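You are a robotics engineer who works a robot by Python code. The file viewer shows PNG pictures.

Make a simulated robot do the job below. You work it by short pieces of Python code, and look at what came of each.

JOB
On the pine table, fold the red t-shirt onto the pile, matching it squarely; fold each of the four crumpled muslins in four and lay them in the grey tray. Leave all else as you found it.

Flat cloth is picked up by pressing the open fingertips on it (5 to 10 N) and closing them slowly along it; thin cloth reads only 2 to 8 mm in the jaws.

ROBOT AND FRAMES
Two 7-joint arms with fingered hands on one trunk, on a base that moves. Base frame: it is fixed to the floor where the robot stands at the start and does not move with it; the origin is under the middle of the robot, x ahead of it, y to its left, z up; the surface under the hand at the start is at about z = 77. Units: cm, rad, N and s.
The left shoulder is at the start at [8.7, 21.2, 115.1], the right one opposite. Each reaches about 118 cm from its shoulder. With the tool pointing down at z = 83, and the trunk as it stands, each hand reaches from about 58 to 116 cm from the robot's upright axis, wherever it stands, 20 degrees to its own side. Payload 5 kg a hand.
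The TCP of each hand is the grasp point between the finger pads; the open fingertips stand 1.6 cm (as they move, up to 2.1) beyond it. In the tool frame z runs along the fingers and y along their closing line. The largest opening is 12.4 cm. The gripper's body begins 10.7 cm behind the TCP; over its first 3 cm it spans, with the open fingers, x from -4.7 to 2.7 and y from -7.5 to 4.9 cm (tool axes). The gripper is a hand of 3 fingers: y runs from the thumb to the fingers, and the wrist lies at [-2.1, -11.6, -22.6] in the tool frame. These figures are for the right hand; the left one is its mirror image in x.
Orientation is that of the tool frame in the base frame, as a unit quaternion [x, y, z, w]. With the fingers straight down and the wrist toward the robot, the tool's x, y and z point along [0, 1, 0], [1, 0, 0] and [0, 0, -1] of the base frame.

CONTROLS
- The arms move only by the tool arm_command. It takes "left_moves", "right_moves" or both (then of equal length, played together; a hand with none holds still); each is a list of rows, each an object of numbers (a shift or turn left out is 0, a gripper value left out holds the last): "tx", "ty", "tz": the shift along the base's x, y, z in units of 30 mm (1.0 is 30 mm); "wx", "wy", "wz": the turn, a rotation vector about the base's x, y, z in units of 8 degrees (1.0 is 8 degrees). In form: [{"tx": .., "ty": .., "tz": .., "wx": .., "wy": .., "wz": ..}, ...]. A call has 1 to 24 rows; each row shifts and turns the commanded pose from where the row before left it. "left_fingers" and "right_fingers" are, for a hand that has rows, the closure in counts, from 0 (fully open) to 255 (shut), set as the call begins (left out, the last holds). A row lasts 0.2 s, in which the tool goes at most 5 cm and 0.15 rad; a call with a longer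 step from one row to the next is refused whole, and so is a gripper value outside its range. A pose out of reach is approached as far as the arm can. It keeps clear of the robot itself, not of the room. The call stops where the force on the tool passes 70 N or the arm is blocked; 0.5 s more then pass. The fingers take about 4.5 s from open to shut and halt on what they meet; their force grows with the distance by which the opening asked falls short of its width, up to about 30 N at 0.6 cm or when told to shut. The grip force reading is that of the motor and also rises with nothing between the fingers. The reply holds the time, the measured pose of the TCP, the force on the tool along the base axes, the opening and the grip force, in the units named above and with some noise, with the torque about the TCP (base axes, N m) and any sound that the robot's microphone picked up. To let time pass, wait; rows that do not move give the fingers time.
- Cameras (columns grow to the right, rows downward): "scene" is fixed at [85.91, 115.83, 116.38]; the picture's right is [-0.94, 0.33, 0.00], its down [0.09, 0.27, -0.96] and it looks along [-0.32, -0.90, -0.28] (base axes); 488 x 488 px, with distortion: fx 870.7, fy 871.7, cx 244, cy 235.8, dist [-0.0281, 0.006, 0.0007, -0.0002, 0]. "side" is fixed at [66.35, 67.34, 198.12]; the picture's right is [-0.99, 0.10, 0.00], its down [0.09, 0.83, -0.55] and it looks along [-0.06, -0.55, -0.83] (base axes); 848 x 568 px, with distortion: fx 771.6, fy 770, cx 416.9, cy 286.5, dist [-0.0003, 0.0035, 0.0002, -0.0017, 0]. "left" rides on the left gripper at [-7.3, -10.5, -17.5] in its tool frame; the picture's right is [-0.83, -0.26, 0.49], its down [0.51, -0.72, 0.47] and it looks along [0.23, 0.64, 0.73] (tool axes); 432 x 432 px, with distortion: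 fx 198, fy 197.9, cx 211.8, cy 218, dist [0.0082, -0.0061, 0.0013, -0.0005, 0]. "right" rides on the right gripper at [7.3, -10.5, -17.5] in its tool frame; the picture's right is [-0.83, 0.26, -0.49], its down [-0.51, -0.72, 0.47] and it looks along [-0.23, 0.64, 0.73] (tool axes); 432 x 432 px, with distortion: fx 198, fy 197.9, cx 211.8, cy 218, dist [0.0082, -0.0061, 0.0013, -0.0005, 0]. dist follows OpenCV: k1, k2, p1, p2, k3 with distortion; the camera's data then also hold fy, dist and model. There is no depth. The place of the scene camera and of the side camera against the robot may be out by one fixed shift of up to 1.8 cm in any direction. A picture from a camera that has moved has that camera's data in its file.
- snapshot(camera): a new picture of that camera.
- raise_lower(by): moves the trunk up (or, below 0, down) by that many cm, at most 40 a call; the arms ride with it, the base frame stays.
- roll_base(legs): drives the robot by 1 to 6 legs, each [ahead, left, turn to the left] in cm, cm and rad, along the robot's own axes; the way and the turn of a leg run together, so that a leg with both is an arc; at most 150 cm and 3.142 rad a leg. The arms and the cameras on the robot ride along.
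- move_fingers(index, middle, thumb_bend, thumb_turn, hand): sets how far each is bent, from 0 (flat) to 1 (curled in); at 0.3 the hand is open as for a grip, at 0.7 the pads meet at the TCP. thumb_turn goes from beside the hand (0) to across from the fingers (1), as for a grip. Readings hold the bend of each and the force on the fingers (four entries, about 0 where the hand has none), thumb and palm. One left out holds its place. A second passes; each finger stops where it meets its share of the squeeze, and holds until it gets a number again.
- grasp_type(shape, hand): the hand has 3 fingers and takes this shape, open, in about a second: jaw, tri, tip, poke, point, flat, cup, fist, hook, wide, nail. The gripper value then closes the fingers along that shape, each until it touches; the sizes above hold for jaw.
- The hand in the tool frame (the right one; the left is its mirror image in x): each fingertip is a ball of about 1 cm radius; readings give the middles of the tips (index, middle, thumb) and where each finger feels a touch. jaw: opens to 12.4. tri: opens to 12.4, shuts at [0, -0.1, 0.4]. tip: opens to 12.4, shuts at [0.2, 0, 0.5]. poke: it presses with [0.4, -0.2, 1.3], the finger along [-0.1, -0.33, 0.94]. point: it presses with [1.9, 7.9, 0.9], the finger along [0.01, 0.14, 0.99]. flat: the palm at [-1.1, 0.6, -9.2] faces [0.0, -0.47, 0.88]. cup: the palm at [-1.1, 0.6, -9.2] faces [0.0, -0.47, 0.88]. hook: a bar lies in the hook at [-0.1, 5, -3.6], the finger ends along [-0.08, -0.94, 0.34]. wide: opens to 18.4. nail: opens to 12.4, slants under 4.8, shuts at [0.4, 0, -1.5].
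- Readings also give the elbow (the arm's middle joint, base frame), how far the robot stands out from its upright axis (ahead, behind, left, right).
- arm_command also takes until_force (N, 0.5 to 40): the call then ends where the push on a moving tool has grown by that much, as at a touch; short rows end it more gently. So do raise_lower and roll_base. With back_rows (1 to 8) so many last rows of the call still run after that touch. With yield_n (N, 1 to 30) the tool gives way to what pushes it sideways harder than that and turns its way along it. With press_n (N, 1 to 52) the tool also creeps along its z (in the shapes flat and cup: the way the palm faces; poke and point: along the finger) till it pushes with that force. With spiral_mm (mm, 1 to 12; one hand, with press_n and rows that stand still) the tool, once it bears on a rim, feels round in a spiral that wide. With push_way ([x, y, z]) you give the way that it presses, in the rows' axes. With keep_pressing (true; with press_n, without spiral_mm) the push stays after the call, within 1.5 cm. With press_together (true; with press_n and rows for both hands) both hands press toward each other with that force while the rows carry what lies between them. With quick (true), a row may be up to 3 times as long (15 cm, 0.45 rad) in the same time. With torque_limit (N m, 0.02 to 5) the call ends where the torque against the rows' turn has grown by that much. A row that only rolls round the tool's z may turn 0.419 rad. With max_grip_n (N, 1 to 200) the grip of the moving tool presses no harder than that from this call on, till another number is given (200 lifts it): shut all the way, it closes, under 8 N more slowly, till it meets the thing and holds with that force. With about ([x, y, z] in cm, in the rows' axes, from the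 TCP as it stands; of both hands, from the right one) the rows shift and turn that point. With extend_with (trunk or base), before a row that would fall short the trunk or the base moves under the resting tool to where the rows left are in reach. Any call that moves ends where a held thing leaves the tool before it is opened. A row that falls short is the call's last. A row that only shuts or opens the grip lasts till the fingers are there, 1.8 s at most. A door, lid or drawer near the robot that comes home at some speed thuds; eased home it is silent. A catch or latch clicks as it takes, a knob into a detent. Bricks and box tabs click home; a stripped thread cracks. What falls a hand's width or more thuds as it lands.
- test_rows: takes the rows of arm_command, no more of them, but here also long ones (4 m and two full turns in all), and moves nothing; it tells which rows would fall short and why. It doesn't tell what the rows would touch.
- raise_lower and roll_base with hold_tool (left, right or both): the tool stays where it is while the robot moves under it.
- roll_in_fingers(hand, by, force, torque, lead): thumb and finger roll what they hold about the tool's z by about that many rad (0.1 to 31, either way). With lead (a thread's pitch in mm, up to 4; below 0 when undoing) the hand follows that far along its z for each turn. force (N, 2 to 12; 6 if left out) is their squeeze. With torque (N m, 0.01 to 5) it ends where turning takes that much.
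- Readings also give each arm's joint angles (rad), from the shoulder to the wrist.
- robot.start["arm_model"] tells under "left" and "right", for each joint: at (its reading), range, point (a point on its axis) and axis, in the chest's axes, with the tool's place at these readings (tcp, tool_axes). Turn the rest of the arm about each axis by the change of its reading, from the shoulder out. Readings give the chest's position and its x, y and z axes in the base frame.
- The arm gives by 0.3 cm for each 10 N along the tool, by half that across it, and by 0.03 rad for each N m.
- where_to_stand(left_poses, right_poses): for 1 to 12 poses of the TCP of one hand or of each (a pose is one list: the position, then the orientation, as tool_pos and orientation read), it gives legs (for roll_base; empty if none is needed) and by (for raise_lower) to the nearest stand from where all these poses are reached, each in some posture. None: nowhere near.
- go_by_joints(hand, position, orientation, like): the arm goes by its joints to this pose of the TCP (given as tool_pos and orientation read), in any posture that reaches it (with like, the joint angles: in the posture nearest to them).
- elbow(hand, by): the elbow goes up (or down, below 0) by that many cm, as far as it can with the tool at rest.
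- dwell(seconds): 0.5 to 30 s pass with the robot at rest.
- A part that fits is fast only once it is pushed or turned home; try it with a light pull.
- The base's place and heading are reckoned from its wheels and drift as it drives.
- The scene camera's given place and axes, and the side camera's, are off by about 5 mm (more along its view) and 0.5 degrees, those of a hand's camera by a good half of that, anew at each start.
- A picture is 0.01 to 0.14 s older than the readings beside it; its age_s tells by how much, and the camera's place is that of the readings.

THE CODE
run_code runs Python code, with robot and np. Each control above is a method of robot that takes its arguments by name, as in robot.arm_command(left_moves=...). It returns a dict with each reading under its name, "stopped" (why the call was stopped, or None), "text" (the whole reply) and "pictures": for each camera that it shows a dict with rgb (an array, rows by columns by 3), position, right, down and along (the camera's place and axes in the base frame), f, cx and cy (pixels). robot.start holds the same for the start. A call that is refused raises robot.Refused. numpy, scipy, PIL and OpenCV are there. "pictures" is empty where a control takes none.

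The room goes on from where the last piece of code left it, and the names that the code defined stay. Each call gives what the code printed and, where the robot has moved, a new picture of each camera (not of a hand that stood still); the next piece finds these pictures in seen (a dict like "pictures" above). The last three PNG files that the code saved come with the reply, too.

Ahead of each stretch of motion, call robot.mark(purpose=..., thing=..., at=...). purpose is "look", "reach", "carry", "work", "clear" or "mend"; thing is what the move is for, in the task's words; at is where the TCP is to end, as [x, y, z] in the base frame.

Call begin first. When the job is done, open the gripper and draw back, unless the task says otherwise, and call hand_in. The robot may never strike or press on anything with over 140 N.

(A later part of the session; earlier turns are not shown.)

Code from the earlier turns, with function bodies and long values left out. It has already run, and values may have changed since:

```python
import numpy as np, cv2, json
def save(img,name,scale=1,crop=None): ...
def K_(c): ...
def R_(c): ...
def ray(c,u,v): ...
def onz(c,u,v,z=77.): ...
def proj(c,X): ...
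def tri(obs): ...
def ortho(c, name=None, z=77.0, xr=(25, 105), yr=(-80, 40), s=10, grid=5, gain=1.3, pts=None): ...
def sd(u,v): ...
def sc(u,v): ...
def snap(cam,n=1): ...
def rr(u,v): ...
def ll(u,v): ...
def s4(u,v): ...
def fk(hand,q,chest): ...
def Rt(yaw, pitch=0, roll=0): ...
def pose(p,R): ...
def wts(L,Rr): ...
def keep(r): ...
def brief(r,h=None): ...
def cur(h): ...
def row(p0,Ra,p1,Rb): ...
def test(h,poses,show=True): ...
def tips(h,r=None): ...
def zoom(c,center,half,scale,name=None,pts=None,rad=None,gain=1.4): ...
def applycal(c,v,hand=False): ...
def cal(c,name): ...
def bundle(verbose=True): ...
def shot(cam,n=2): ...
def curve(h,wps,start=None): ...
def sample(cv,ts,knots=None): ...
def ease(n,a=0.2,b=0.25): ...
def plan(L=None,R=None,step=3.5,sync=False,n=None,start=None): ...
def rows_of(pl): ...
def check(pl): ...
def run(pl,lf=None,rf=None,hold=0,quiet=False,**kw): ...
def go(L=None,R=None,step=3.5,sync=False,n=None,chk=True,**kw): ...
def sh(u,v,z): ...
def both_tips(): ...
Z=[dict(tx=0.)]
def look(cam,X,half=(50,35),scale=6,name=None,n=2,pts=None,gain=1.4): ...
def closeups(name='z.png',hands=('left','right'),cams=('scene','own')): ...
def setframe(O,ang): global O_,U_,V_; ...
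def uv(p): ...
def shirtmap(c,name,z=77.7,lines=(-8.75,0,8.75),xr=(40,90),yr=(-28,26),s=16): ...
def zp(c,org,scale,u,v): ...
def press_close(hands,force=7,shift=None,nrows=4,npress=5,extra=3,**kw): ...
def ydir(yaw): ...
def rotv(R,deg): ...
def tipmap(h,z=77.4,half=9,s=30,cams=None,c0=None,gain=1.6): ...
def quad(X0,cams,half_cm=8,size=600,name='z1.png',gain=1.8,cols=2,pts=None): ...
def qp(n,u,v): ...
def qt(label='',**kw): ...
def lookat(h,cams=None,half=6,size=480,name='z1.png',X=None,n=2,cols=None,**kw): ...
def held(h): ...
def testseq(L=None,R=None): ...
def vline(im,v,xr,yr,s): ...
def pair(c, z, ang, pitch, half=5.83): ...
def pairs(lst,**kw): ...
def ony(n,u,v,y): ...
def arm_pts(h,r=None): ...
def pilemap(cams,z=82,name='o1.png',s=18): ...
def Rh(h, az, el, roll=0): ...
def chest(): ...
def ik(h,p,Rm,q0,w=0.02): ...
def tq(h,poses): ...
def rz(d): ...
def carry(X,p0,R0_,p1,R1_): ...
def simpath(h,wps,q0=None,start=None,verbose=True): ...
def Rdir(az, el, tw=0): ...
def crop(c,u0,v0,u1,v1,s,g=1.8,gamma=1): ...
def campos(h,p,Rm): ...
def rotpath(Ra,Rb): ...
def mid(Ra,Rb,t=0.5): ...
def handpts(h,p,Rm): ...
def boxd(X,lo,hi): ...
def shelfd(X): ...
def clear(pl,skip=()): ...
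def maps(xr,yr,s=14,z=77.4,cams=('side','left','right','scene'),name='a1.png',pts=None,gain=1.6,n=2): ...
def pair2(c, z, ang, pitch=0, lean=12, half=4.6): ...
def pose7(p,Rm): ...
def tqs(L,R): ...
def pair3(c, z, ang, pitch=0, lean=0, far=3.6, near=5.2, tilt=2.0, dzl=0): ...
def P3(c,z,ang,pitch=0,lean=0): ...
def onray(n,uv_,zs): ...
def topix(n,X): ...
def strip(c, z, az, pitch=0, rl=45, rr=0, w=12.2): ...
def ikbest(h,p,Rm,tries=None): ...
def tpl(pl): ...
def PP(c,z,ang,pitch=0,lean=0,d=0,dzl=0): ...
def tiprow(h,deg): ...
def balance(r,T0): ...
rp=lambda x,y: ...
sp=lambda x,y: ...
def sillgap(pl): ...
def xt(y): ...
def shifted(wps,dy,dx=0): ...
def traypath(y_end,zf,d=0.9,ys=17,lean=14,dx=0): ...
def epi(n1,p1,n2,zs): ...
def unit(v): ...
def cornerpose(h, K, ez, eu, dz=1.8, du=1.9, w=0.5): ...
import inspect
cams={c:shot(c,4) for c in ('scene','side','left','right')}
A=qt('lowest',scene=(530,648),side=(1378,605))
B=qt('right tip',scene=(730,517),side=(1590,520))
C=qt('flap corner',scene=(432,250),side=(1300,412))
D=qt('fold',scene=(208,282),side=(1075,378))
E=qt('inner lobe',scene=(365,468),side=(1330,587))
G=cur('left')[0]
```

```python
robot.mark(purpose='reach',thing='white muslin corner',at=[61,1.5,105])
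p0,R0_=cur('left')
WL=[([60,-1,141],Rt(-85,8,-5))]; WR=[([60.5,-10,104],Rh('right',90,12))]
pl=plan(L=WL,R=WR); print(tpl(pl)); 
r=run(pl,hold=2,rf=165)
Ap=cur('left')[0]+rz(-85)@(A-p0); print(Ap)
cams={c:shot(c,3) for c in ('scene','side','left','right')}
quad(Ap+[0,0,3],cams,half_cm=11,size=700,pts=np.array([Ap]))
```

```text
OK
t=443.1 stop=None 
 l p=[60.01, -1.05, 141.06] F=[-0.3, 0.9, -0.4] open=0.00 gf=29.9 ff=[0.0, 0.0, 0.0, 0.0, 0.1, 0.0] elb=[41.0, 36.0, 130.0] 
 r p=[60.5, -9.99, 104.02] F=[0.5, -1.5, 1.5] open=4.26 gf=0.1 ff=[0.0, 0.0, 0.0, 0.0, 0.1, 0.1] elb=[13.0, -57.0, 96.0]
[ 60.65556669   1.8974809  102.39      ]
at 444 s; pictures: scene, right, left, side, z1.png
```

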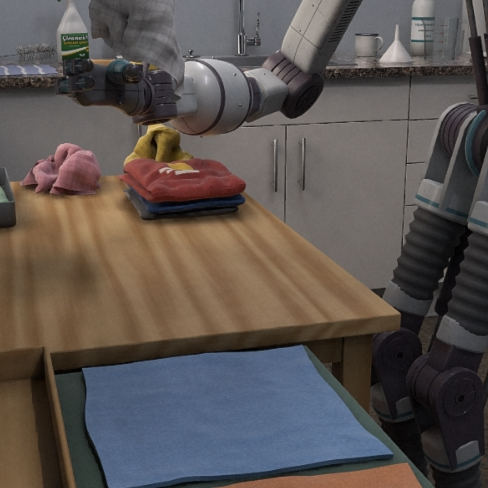

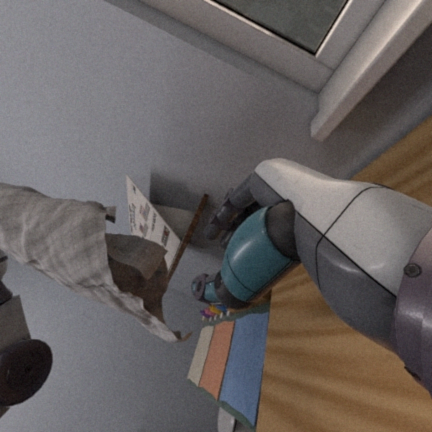

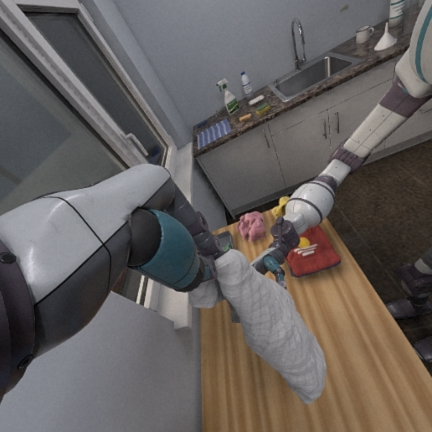

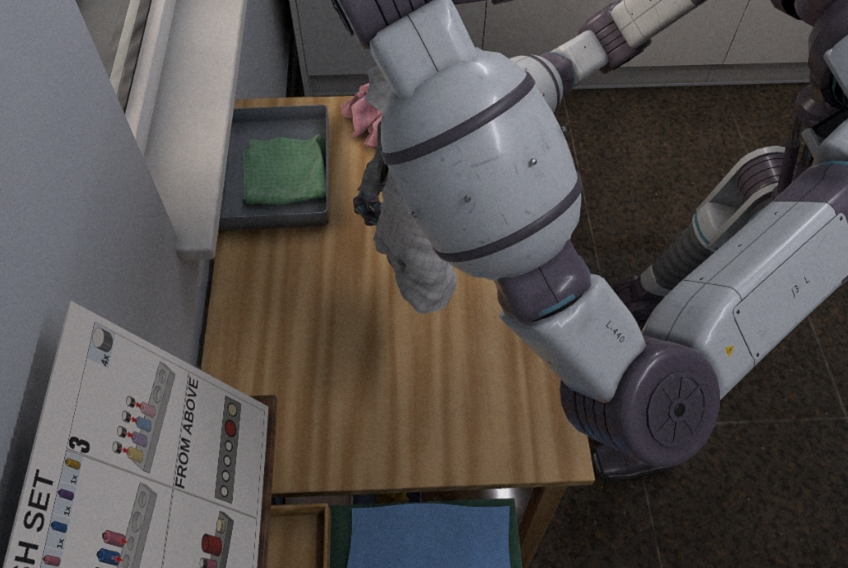

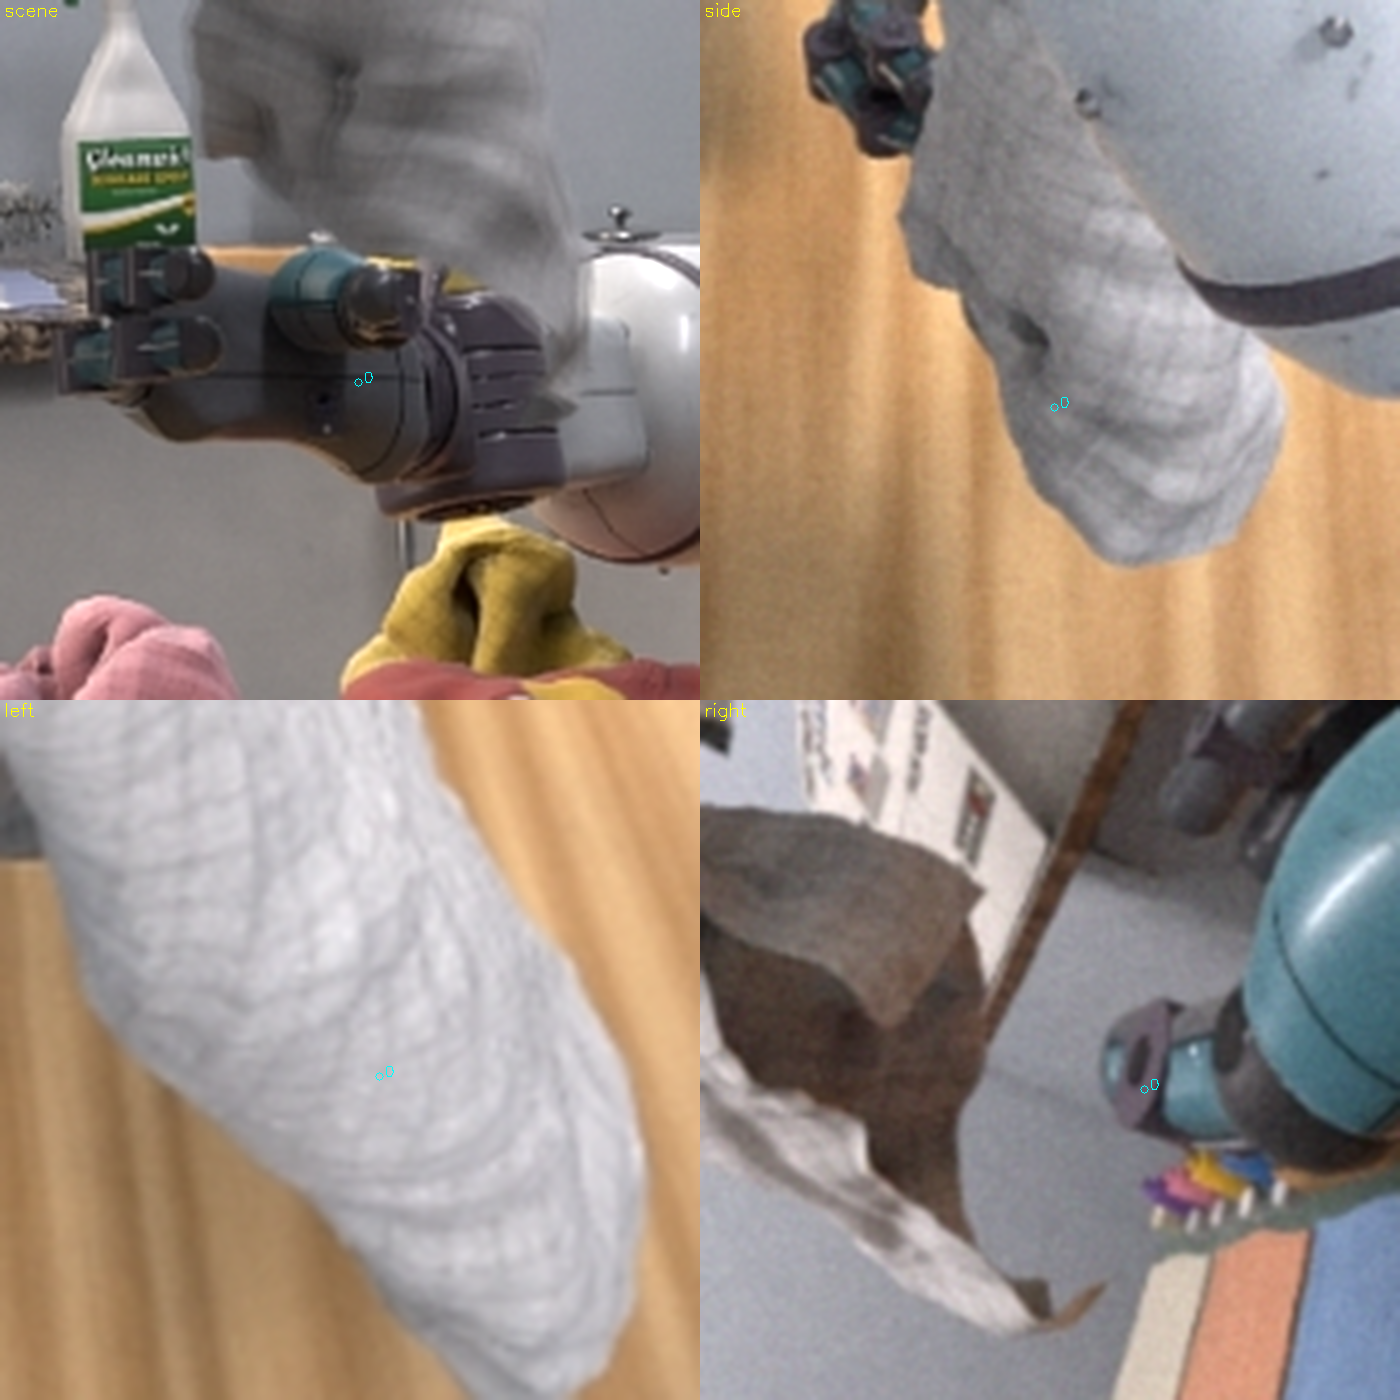

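```python
import time
time.sleep(2.0)
cams={c:shot(c,3) for c in ('scene','right')}
quad(Ap+[-2,0,4],cams,half_cm=11,size=850,pts=np.array([Ap]))
time.sleep(0.5)
cams2={c:shot(c,3) for c in ('scene','right')}
quad(Ap+[-2,0,4],cams2,half_cm=11,size=850,pts=np.array([Ap]),name='z2.png')
```

```text
at 444 s; pictures: z1.png, z2.png
```

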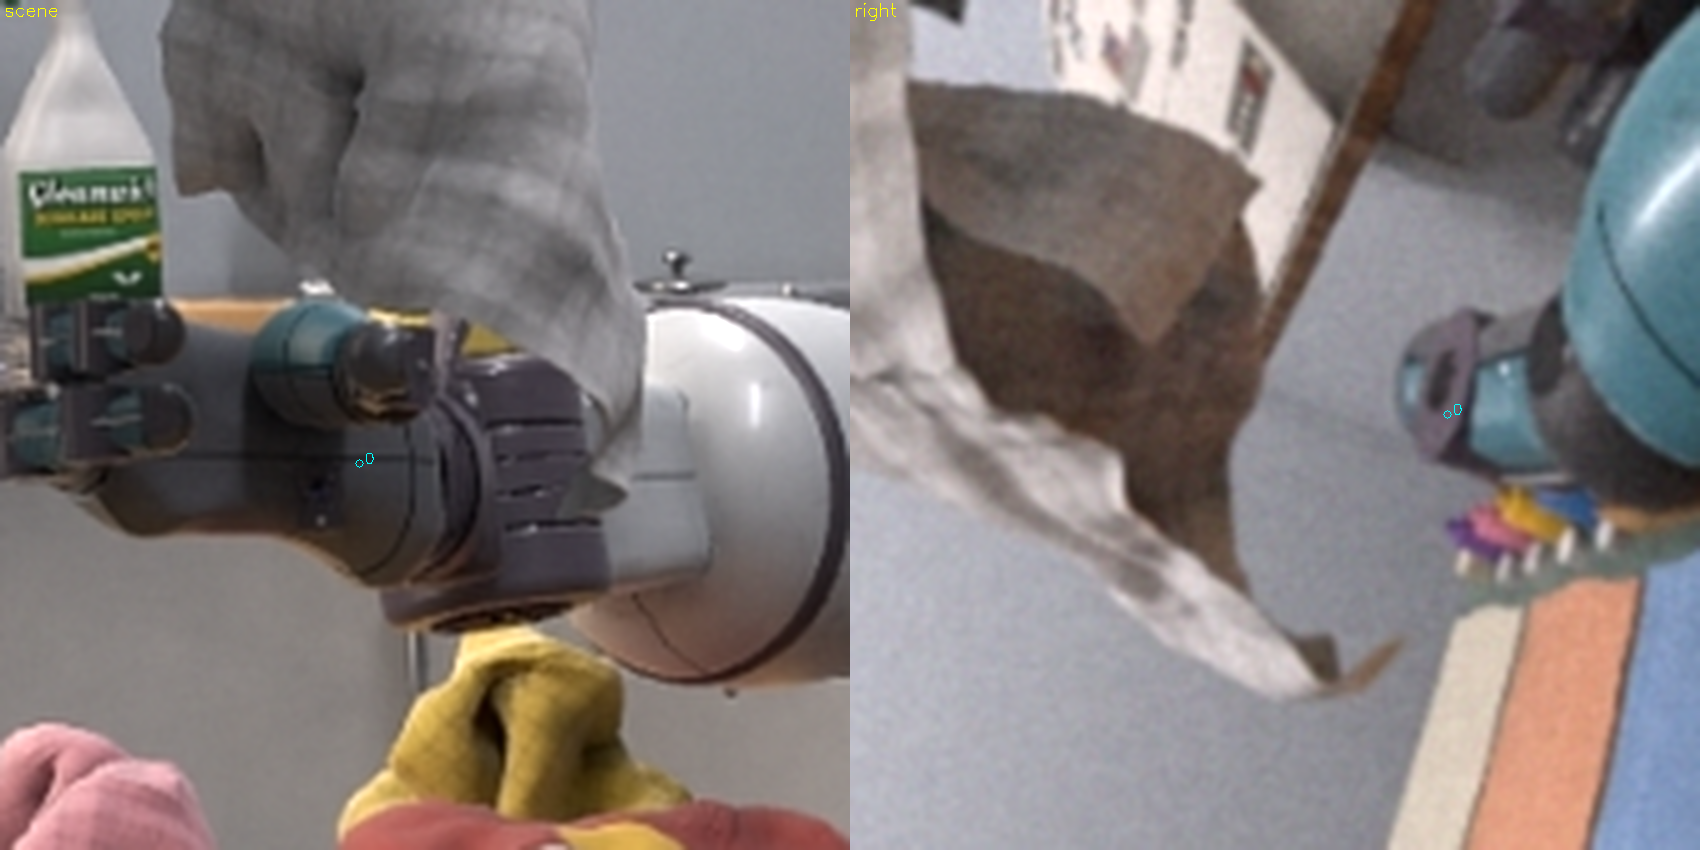

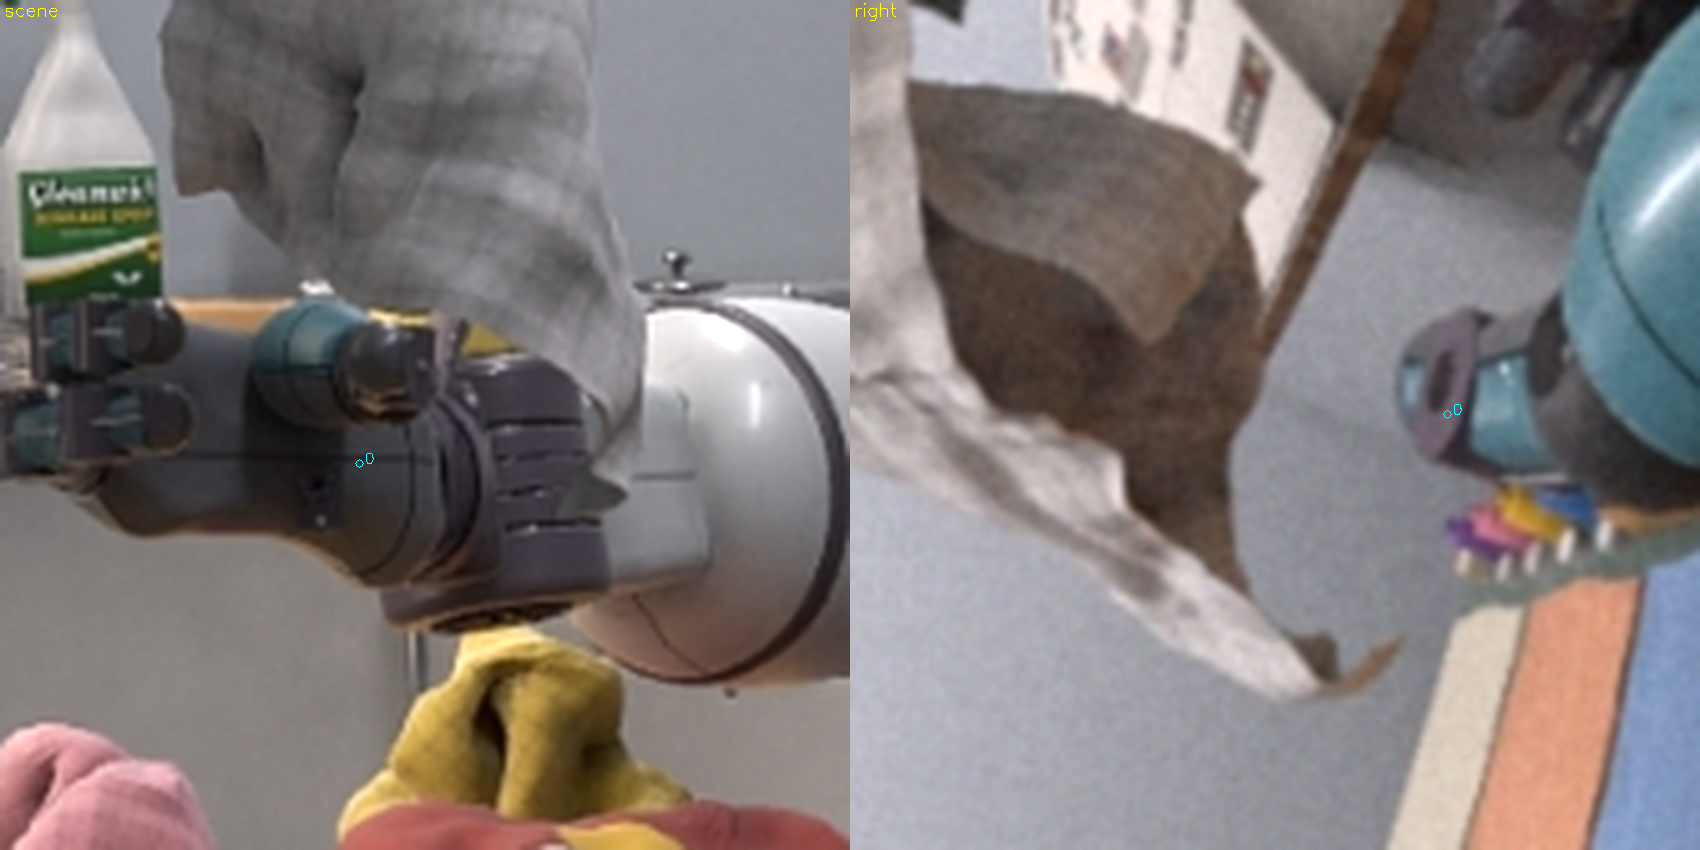

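```python
T1=qt('tip',scene=(558,515),right=(1403,640))
T2=qt('bend',scene=(628,494),right=(1345,692))
T3=qt('kink',scene=(590,468),right=(1335,637))
T4=qt('edgeB1',scene=(585,388),right=(1250,598))
T5=qt('edgeB2',scene=(420,305),right=(1232,440))
T6=qt('edgeB3',scene=(300,265),right=(1268,340))
T7=qt('edgeD1',scene=(645,330),right=(1115,590))
T8=qt('inner corner?',scene=(180,195),right=(1262,182))
cams3={c:shot(c,3) for c in ('scene','right','side','left')}
quad(Ap+[-3,0,4],cams3,half_cm=10,size=750,pts=np.array([T1,T2,T3,T4,T5,T6,T7,T8]),name='z2.png')
```

```text
tip [ 55.89   4.44 101.22] [0.16 0.16]
bend [ 54.56   6.25 101.94] [0.14 0.14]
kink [ 55.67   6.57 102.64] [0.09 0.09]
edgeB1 [ 56.3    8.91 104.95] [0.22 0.22]
edgeB2 [ 61.99  15.83 107.43] [0.21 0.21]
edgeB3 [ 63.51   9.52 107.81] [0.21 0.21]
edgeD1 [ 56.48  15.73 107.86] [1.13 1.13]
inner corner? [ 65.13   2.54 109.46] [0.19 0.19]
at 444 s; pictures: z2.png
```

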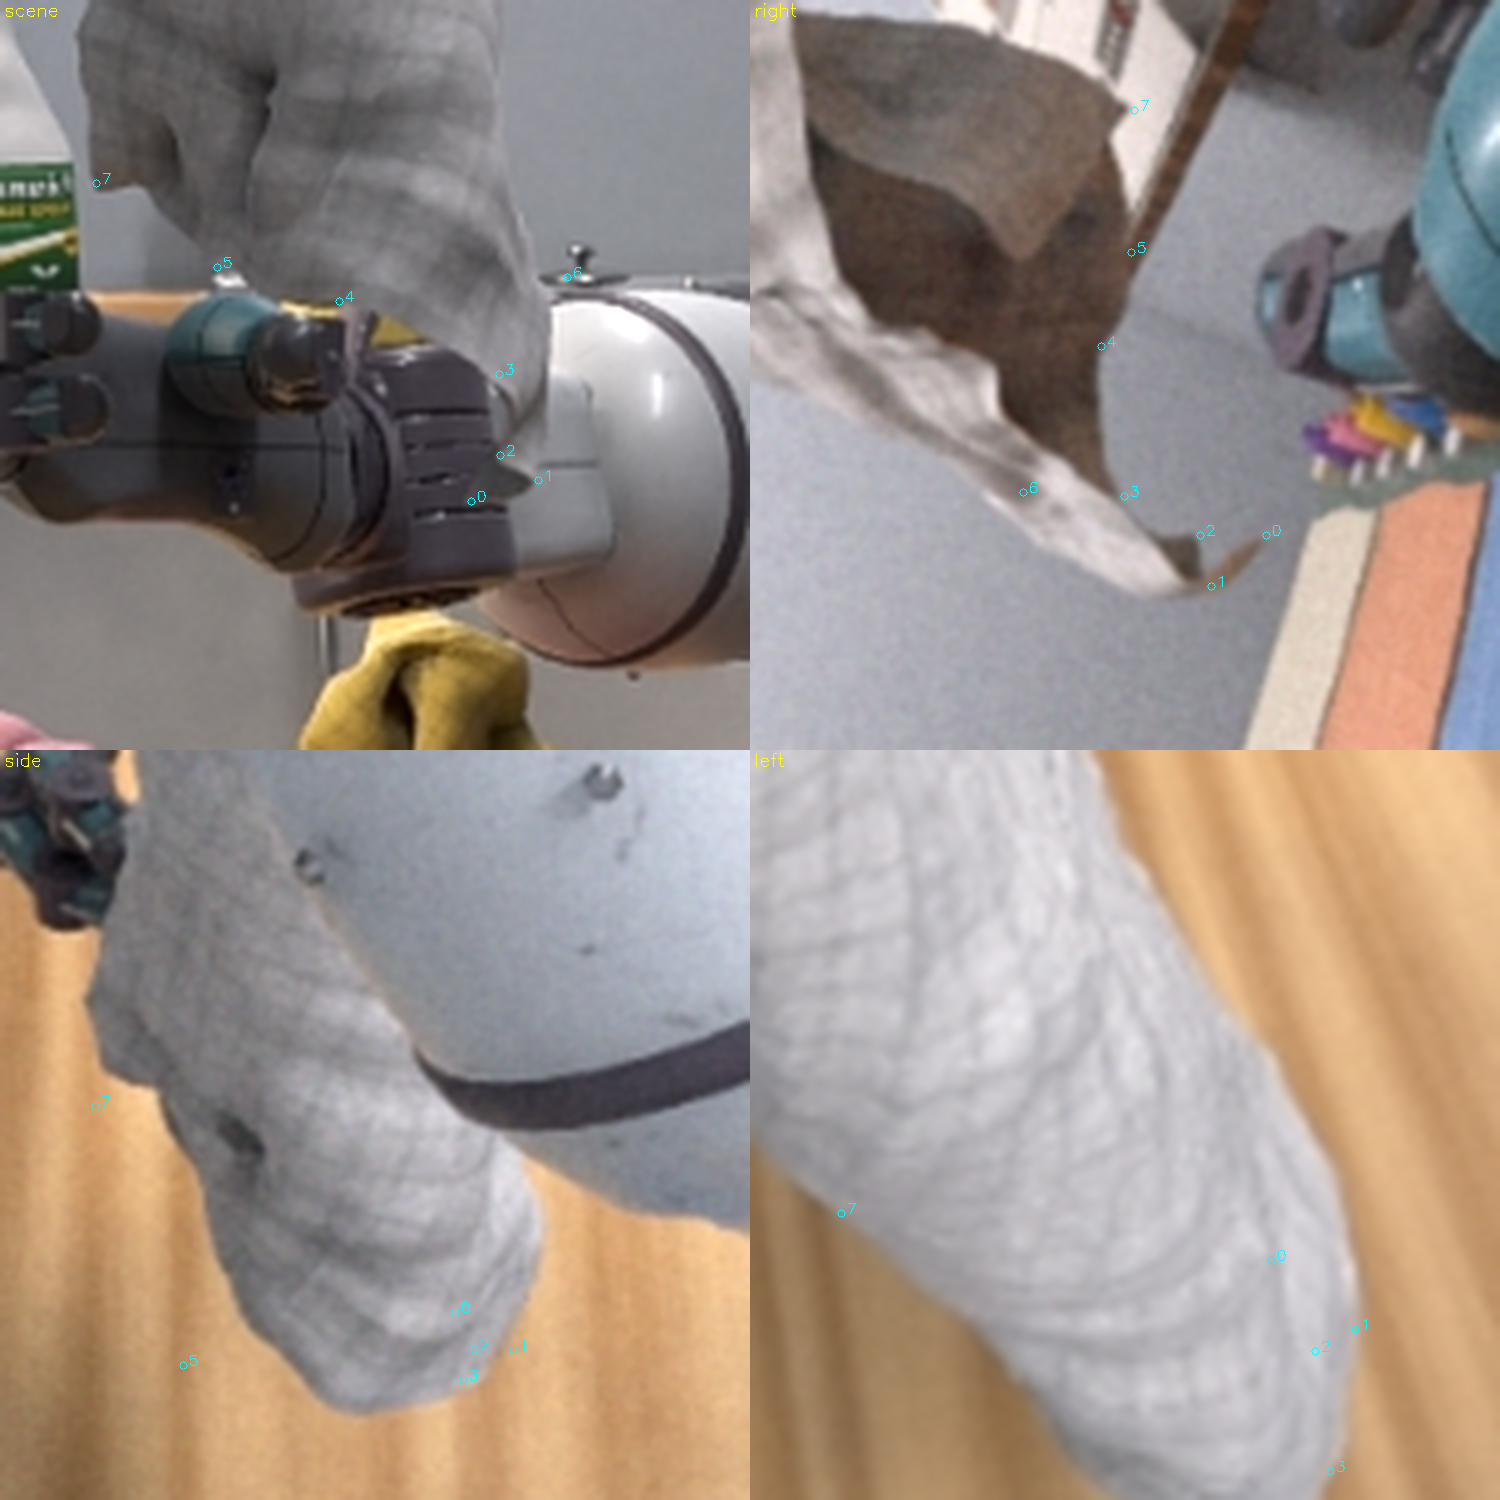

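```python
cR1=cams3['right']; uvT1=qp('right',1018+250,535)  # tip in the last right picture
quad(Ap+[-2,0,4],cams2,half_cm=11,size=850,name='tmp.png')
old={'tip':qp('right',1403,640),'kink':qp('right',1335,637),'bend':qp('right',1345,692),'D':qp('right',1120,455),'D2':qp('right',955,365)}
W=[([54.2,-3,103],Rh('right',83,12))]
pl=plan(R=W,step=2.5); print(tpl(pl)); clear(pl)
r=run(pl,rf=145,hold=1)
cams={c:shot(c,3) for c in ('scene','right','side','left')}
quad(np.array([55,4,104.]),cams,half_cm=8,size=750,pts=np.array([T1,T2,T3]),name='z2.png')
import os; os.remove('tmp.png')
```

```text
OK
right {'pile': (3.3, 'wrist', 5)}
t=445.1 stop=None 
 r p=[54.12, -2.99, 103.07] F=[0.5, -1.4, 1.2] open=5.15 gf=0.0 ff=[0.1, 0.0, 0.0, 0.0, 0.1, 0.1] elb=[7.0, -52.0, 92.0]
at 445 s; pictures: scene, right, side, z2.png
```

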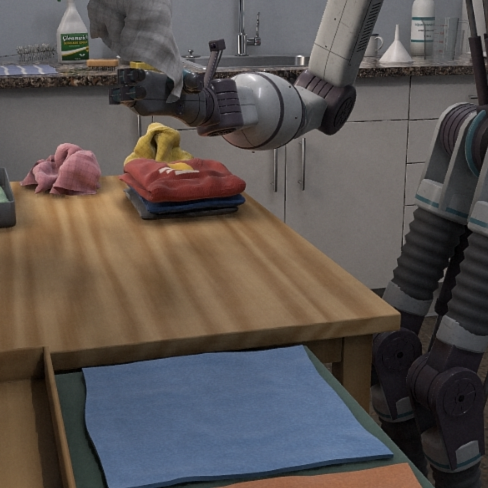

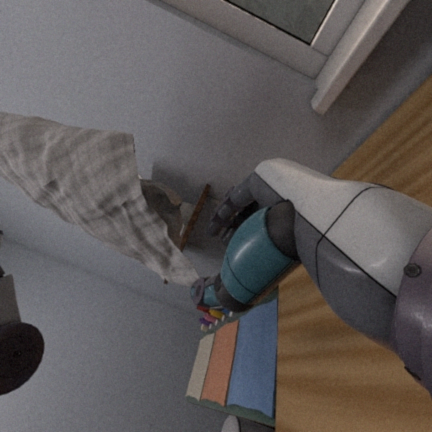

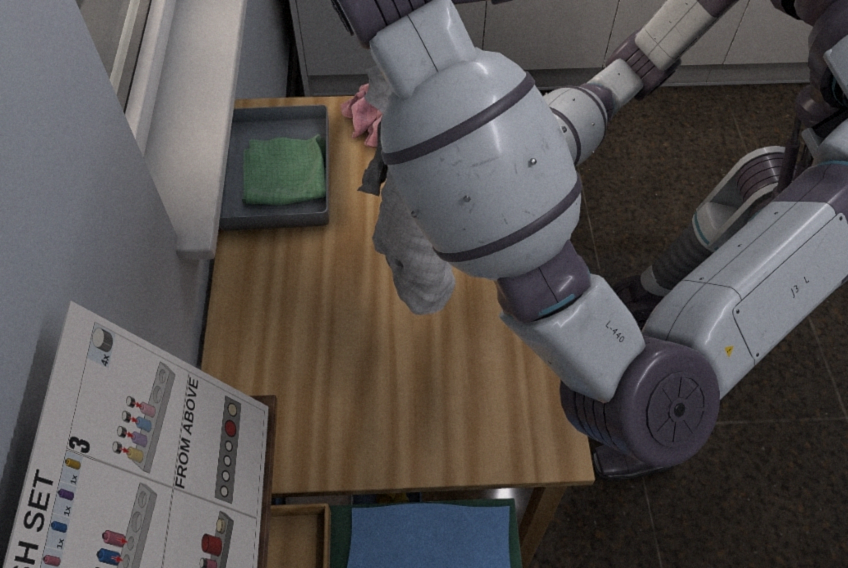

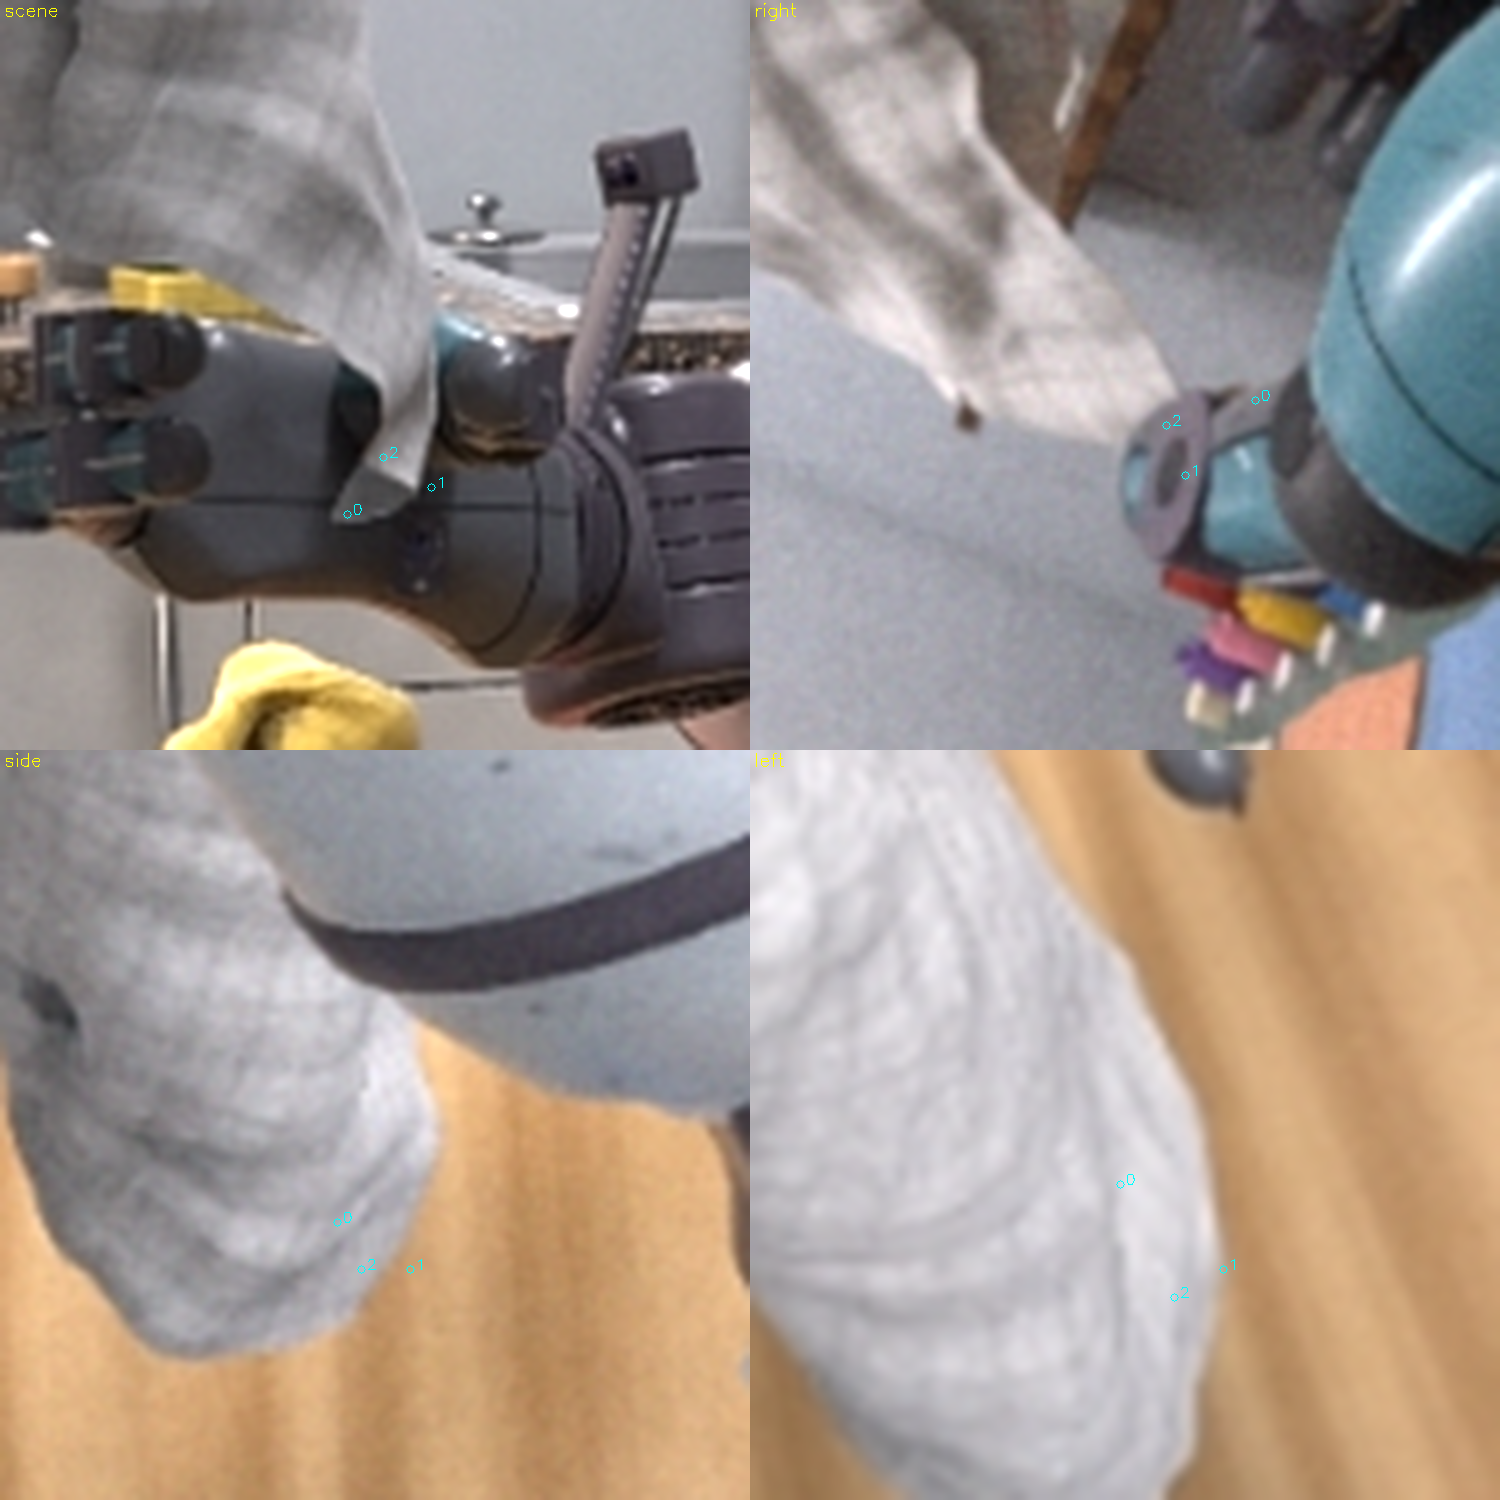

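```python
X,e=tri([old['D'],qp('right',975,65)]); print('D notch',X,e)
X,e=tri([old['tip'],qp('scene',335,520)]); print('tip',X,e)
def onx(n,uv,x):
    c,u,v=qp(n,*uv); o,d=ray(c,u,v); return (o+d*(x-o[0])/d[0]).round(1)
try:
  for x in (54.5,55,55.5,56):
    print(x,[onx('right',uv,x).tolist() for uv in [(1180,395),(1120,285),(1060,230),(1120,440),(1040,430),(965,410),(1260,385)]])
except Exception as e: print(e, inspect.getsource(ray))
print(tips('right'))
```

```text
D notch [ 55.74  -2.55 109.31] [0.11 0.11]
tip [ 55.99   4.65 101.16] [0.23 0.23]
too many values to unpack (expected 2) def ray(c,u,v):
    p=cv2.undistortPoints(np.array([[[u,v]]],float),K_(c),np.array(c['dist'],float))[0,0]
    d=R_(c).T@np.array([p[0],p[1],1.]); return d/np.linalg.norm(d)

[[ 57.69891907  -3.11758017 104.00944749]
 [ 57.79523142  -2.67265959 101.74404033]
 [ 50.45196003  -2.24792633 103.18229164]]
at 445 s; pictures: none, as the robot has not moved
```

```python
def onx(n,uv,x,ax=0):
    c,u,v=qp(n,*uv); d=ray(c,u,v); o=np.array(c['position']); return (o+d*(x-o[ax])/d[ax]).round(1)
for x in (54.7,55.2,55.7):
    print(x,[onx('right',uv,x).tolist() for uv in [(1180,395),(1120,285),(1060,230),(1120,440),(1040,430),(965,410),(1260,385)]])
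for y in (2,4,6): print(y,[onx('scene',uv,y,1).tolist() for uv in [(435,400),(382,400),(415,490),(430,300)]])
```

```text
54.7 [[54.7, 3.4, 103.0], [54.7, 0.5, 105.2], [54.7, -0.4, 106.7], [54.7, 6.1, 103.6], [54.7, 7.1, 105.3], [54.7, 7.6, 107.0], [54.7, 1.9, 101.8]]
55.2 [[55.2, 4.3, 102.9], [55.2, 1.3, 105.1], [55.2, 0.3, 106.7], [55.2, 7.1, 103.5], [55.2, 8.1, 105.2], [55.2, 8.6, 107.1], [55.2, 2.7, 101.6]]
55.7 [[55.7, 5.1, 102.8], [55.7, 2.0, 105.1], [55.7, 1.0, 106.7], [55.7, 8.1, 103.4], [55.7, 9.1, 105.2], [55.7, 9.6, 107.1], [55.7, 3.5, 101.4]]
2 [[53.2, 2.0, 103.3], [54.4, 2.0, 103.3], [53.7, 2.0, 101.3], [53.3, 2.0, 105.4]]
4 [[53.8, 4.0, 103.5], [55.0, 4.0, 103.5], [54.3, 4.0, 101.6], [53.9, 4.0, 105.6]]
6 [[54.4, 6.0, 103.7], [55.5, 6.0, 103.7], [54.8, 6.0, 101.8], [54.5, 6.0, 105.8]]
at 445 s; pictures: none, as the robot has not moved
```

```python
W=[([55.0,4.5,103.8],Rh('right',84,13))]
pl=plan(R=W,step=2.0); print(tpl(pl)); clear(pl)
r=run(pl,rf=165,hold=1)
cams={c:shot(c,2) for c in ('scene','right')}
quad(np.array([55,4,104.]),cams,half_cm=7,size=750,name='z1.png')
```

```text
OK
right {'pile': (3.2, 'wrist', 0)}
t=446.8 stop=None 
 r p=[55.02, 4.44, 103.7] F=[0.4, -1.7, 1.4] open=4.29 gf=0.1 ff=[0.0, 0.0, 0.0, 0.0, 0.0, 0.0] elb=[11.0, -48.0, 91.0]
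at 447 s; pictures: scene, right, side, z1.png
```

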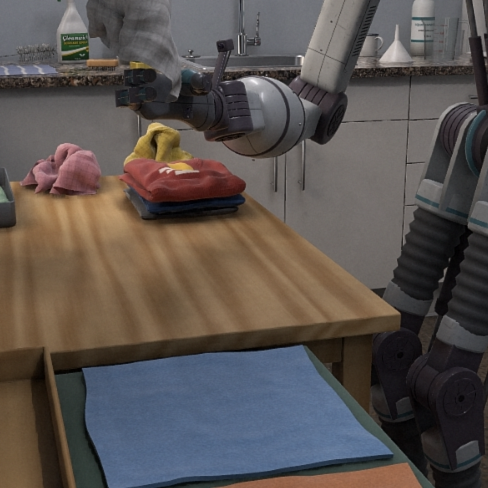

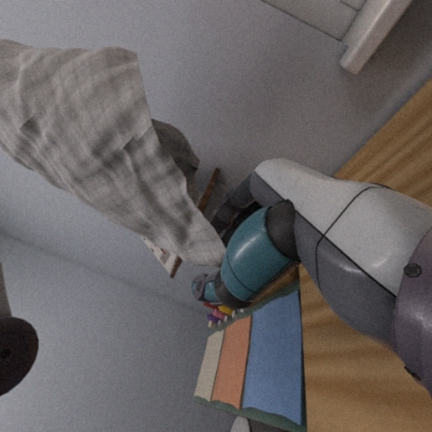

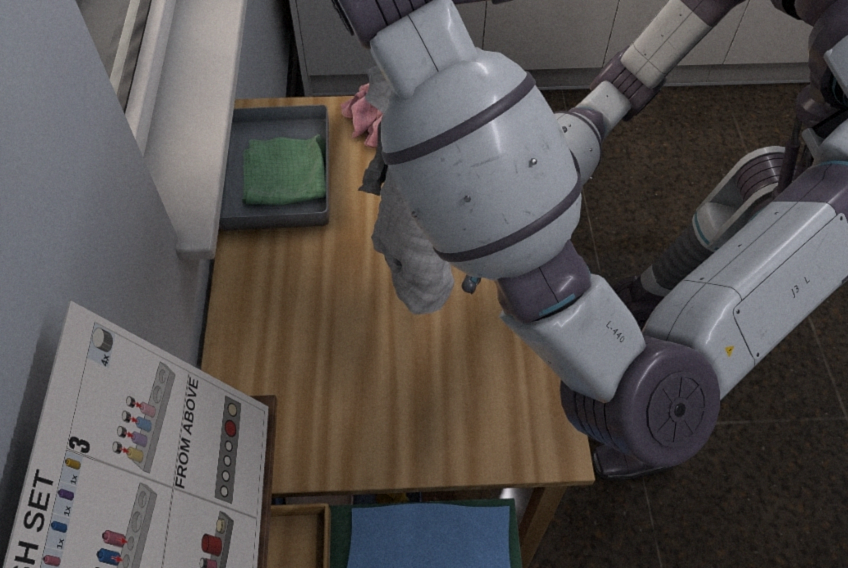

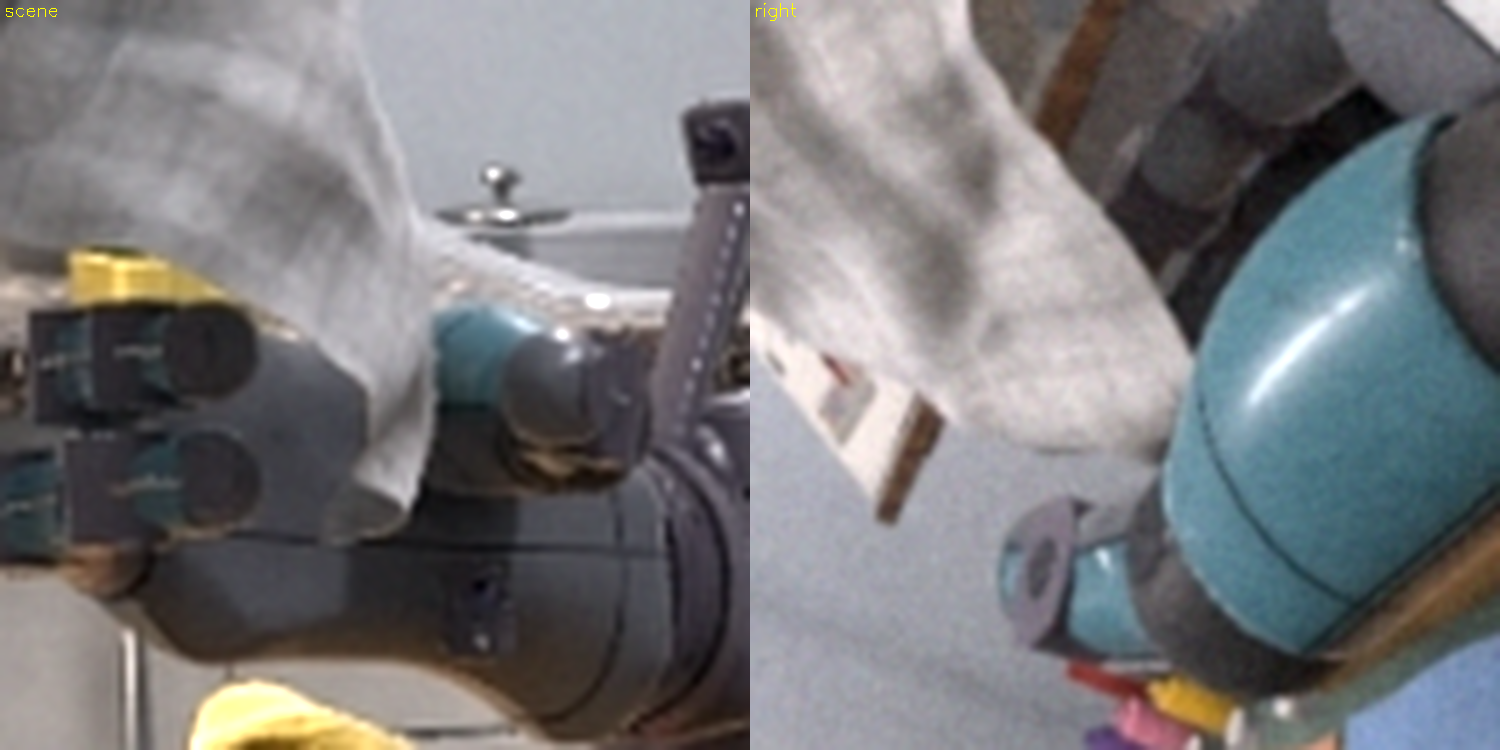

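```python
r=keep(robot.arm_command(right_moves=Z*2,right_fingers=255)); brief(r,'right')
r=keep(robot.arm_command(right_moves=Z*3)); brief(r,'right')
WR1=[([57,-1,111],Rh('right',95,-10)),([59,-6,121],Rh('right',100,-35))]
WL1=[([60,7,134],Rt(-55,8,-15)),([60,14,121],Rt(-20,5,-30))]
pl=plan(L=WL1,R=WR1,sync=True); print(tpl(pl))
WR2=[([60,-9,129],Rt(0,8,15))]
WL2=[([60,20,111],Rh('left',-102,-35)),([58,17,102],Rh('left',-98,-10))]
print(tqs(WL1+WL2,WR1+WR2+WR2))
cams={c:shot(c,2) for c in ('scene','right')}
quad(np.array([55,4,104.]),cams,half_cm=7,size=750,name='z1.png')
```

```text
t=449.7 stop=None 
 r p=[55.04, 4.42, 103.7] F=[0.4, -1.7, 1.5] open=0.00 gf=29.3 ff=[0.0, 0.0, 0.0, 0.0, 0.1, 0.1] elb=[11.0, -48.0, 91.0]
t=450.6 stop=None 
 r p=[55.04, 4.43, 103.7] F=[0.4, -1.8, 1.4] open=0.00 gf=29.9 ff=[0.1, 0.0, 0.0, 0.0, 0.0, 0.0] elb=[11.0, -48.0, 91.0]
OK
right hand would fall short: row 3, 4 (row 3: joint 3, 5 at its end (1 is at the shoulder); short by 6.9 cm and 0.628 rad; another posture of the arm reaches the last pose; with extend_with the robot looks for
at 451 s; pictures: scene, right, side, z1.png
```

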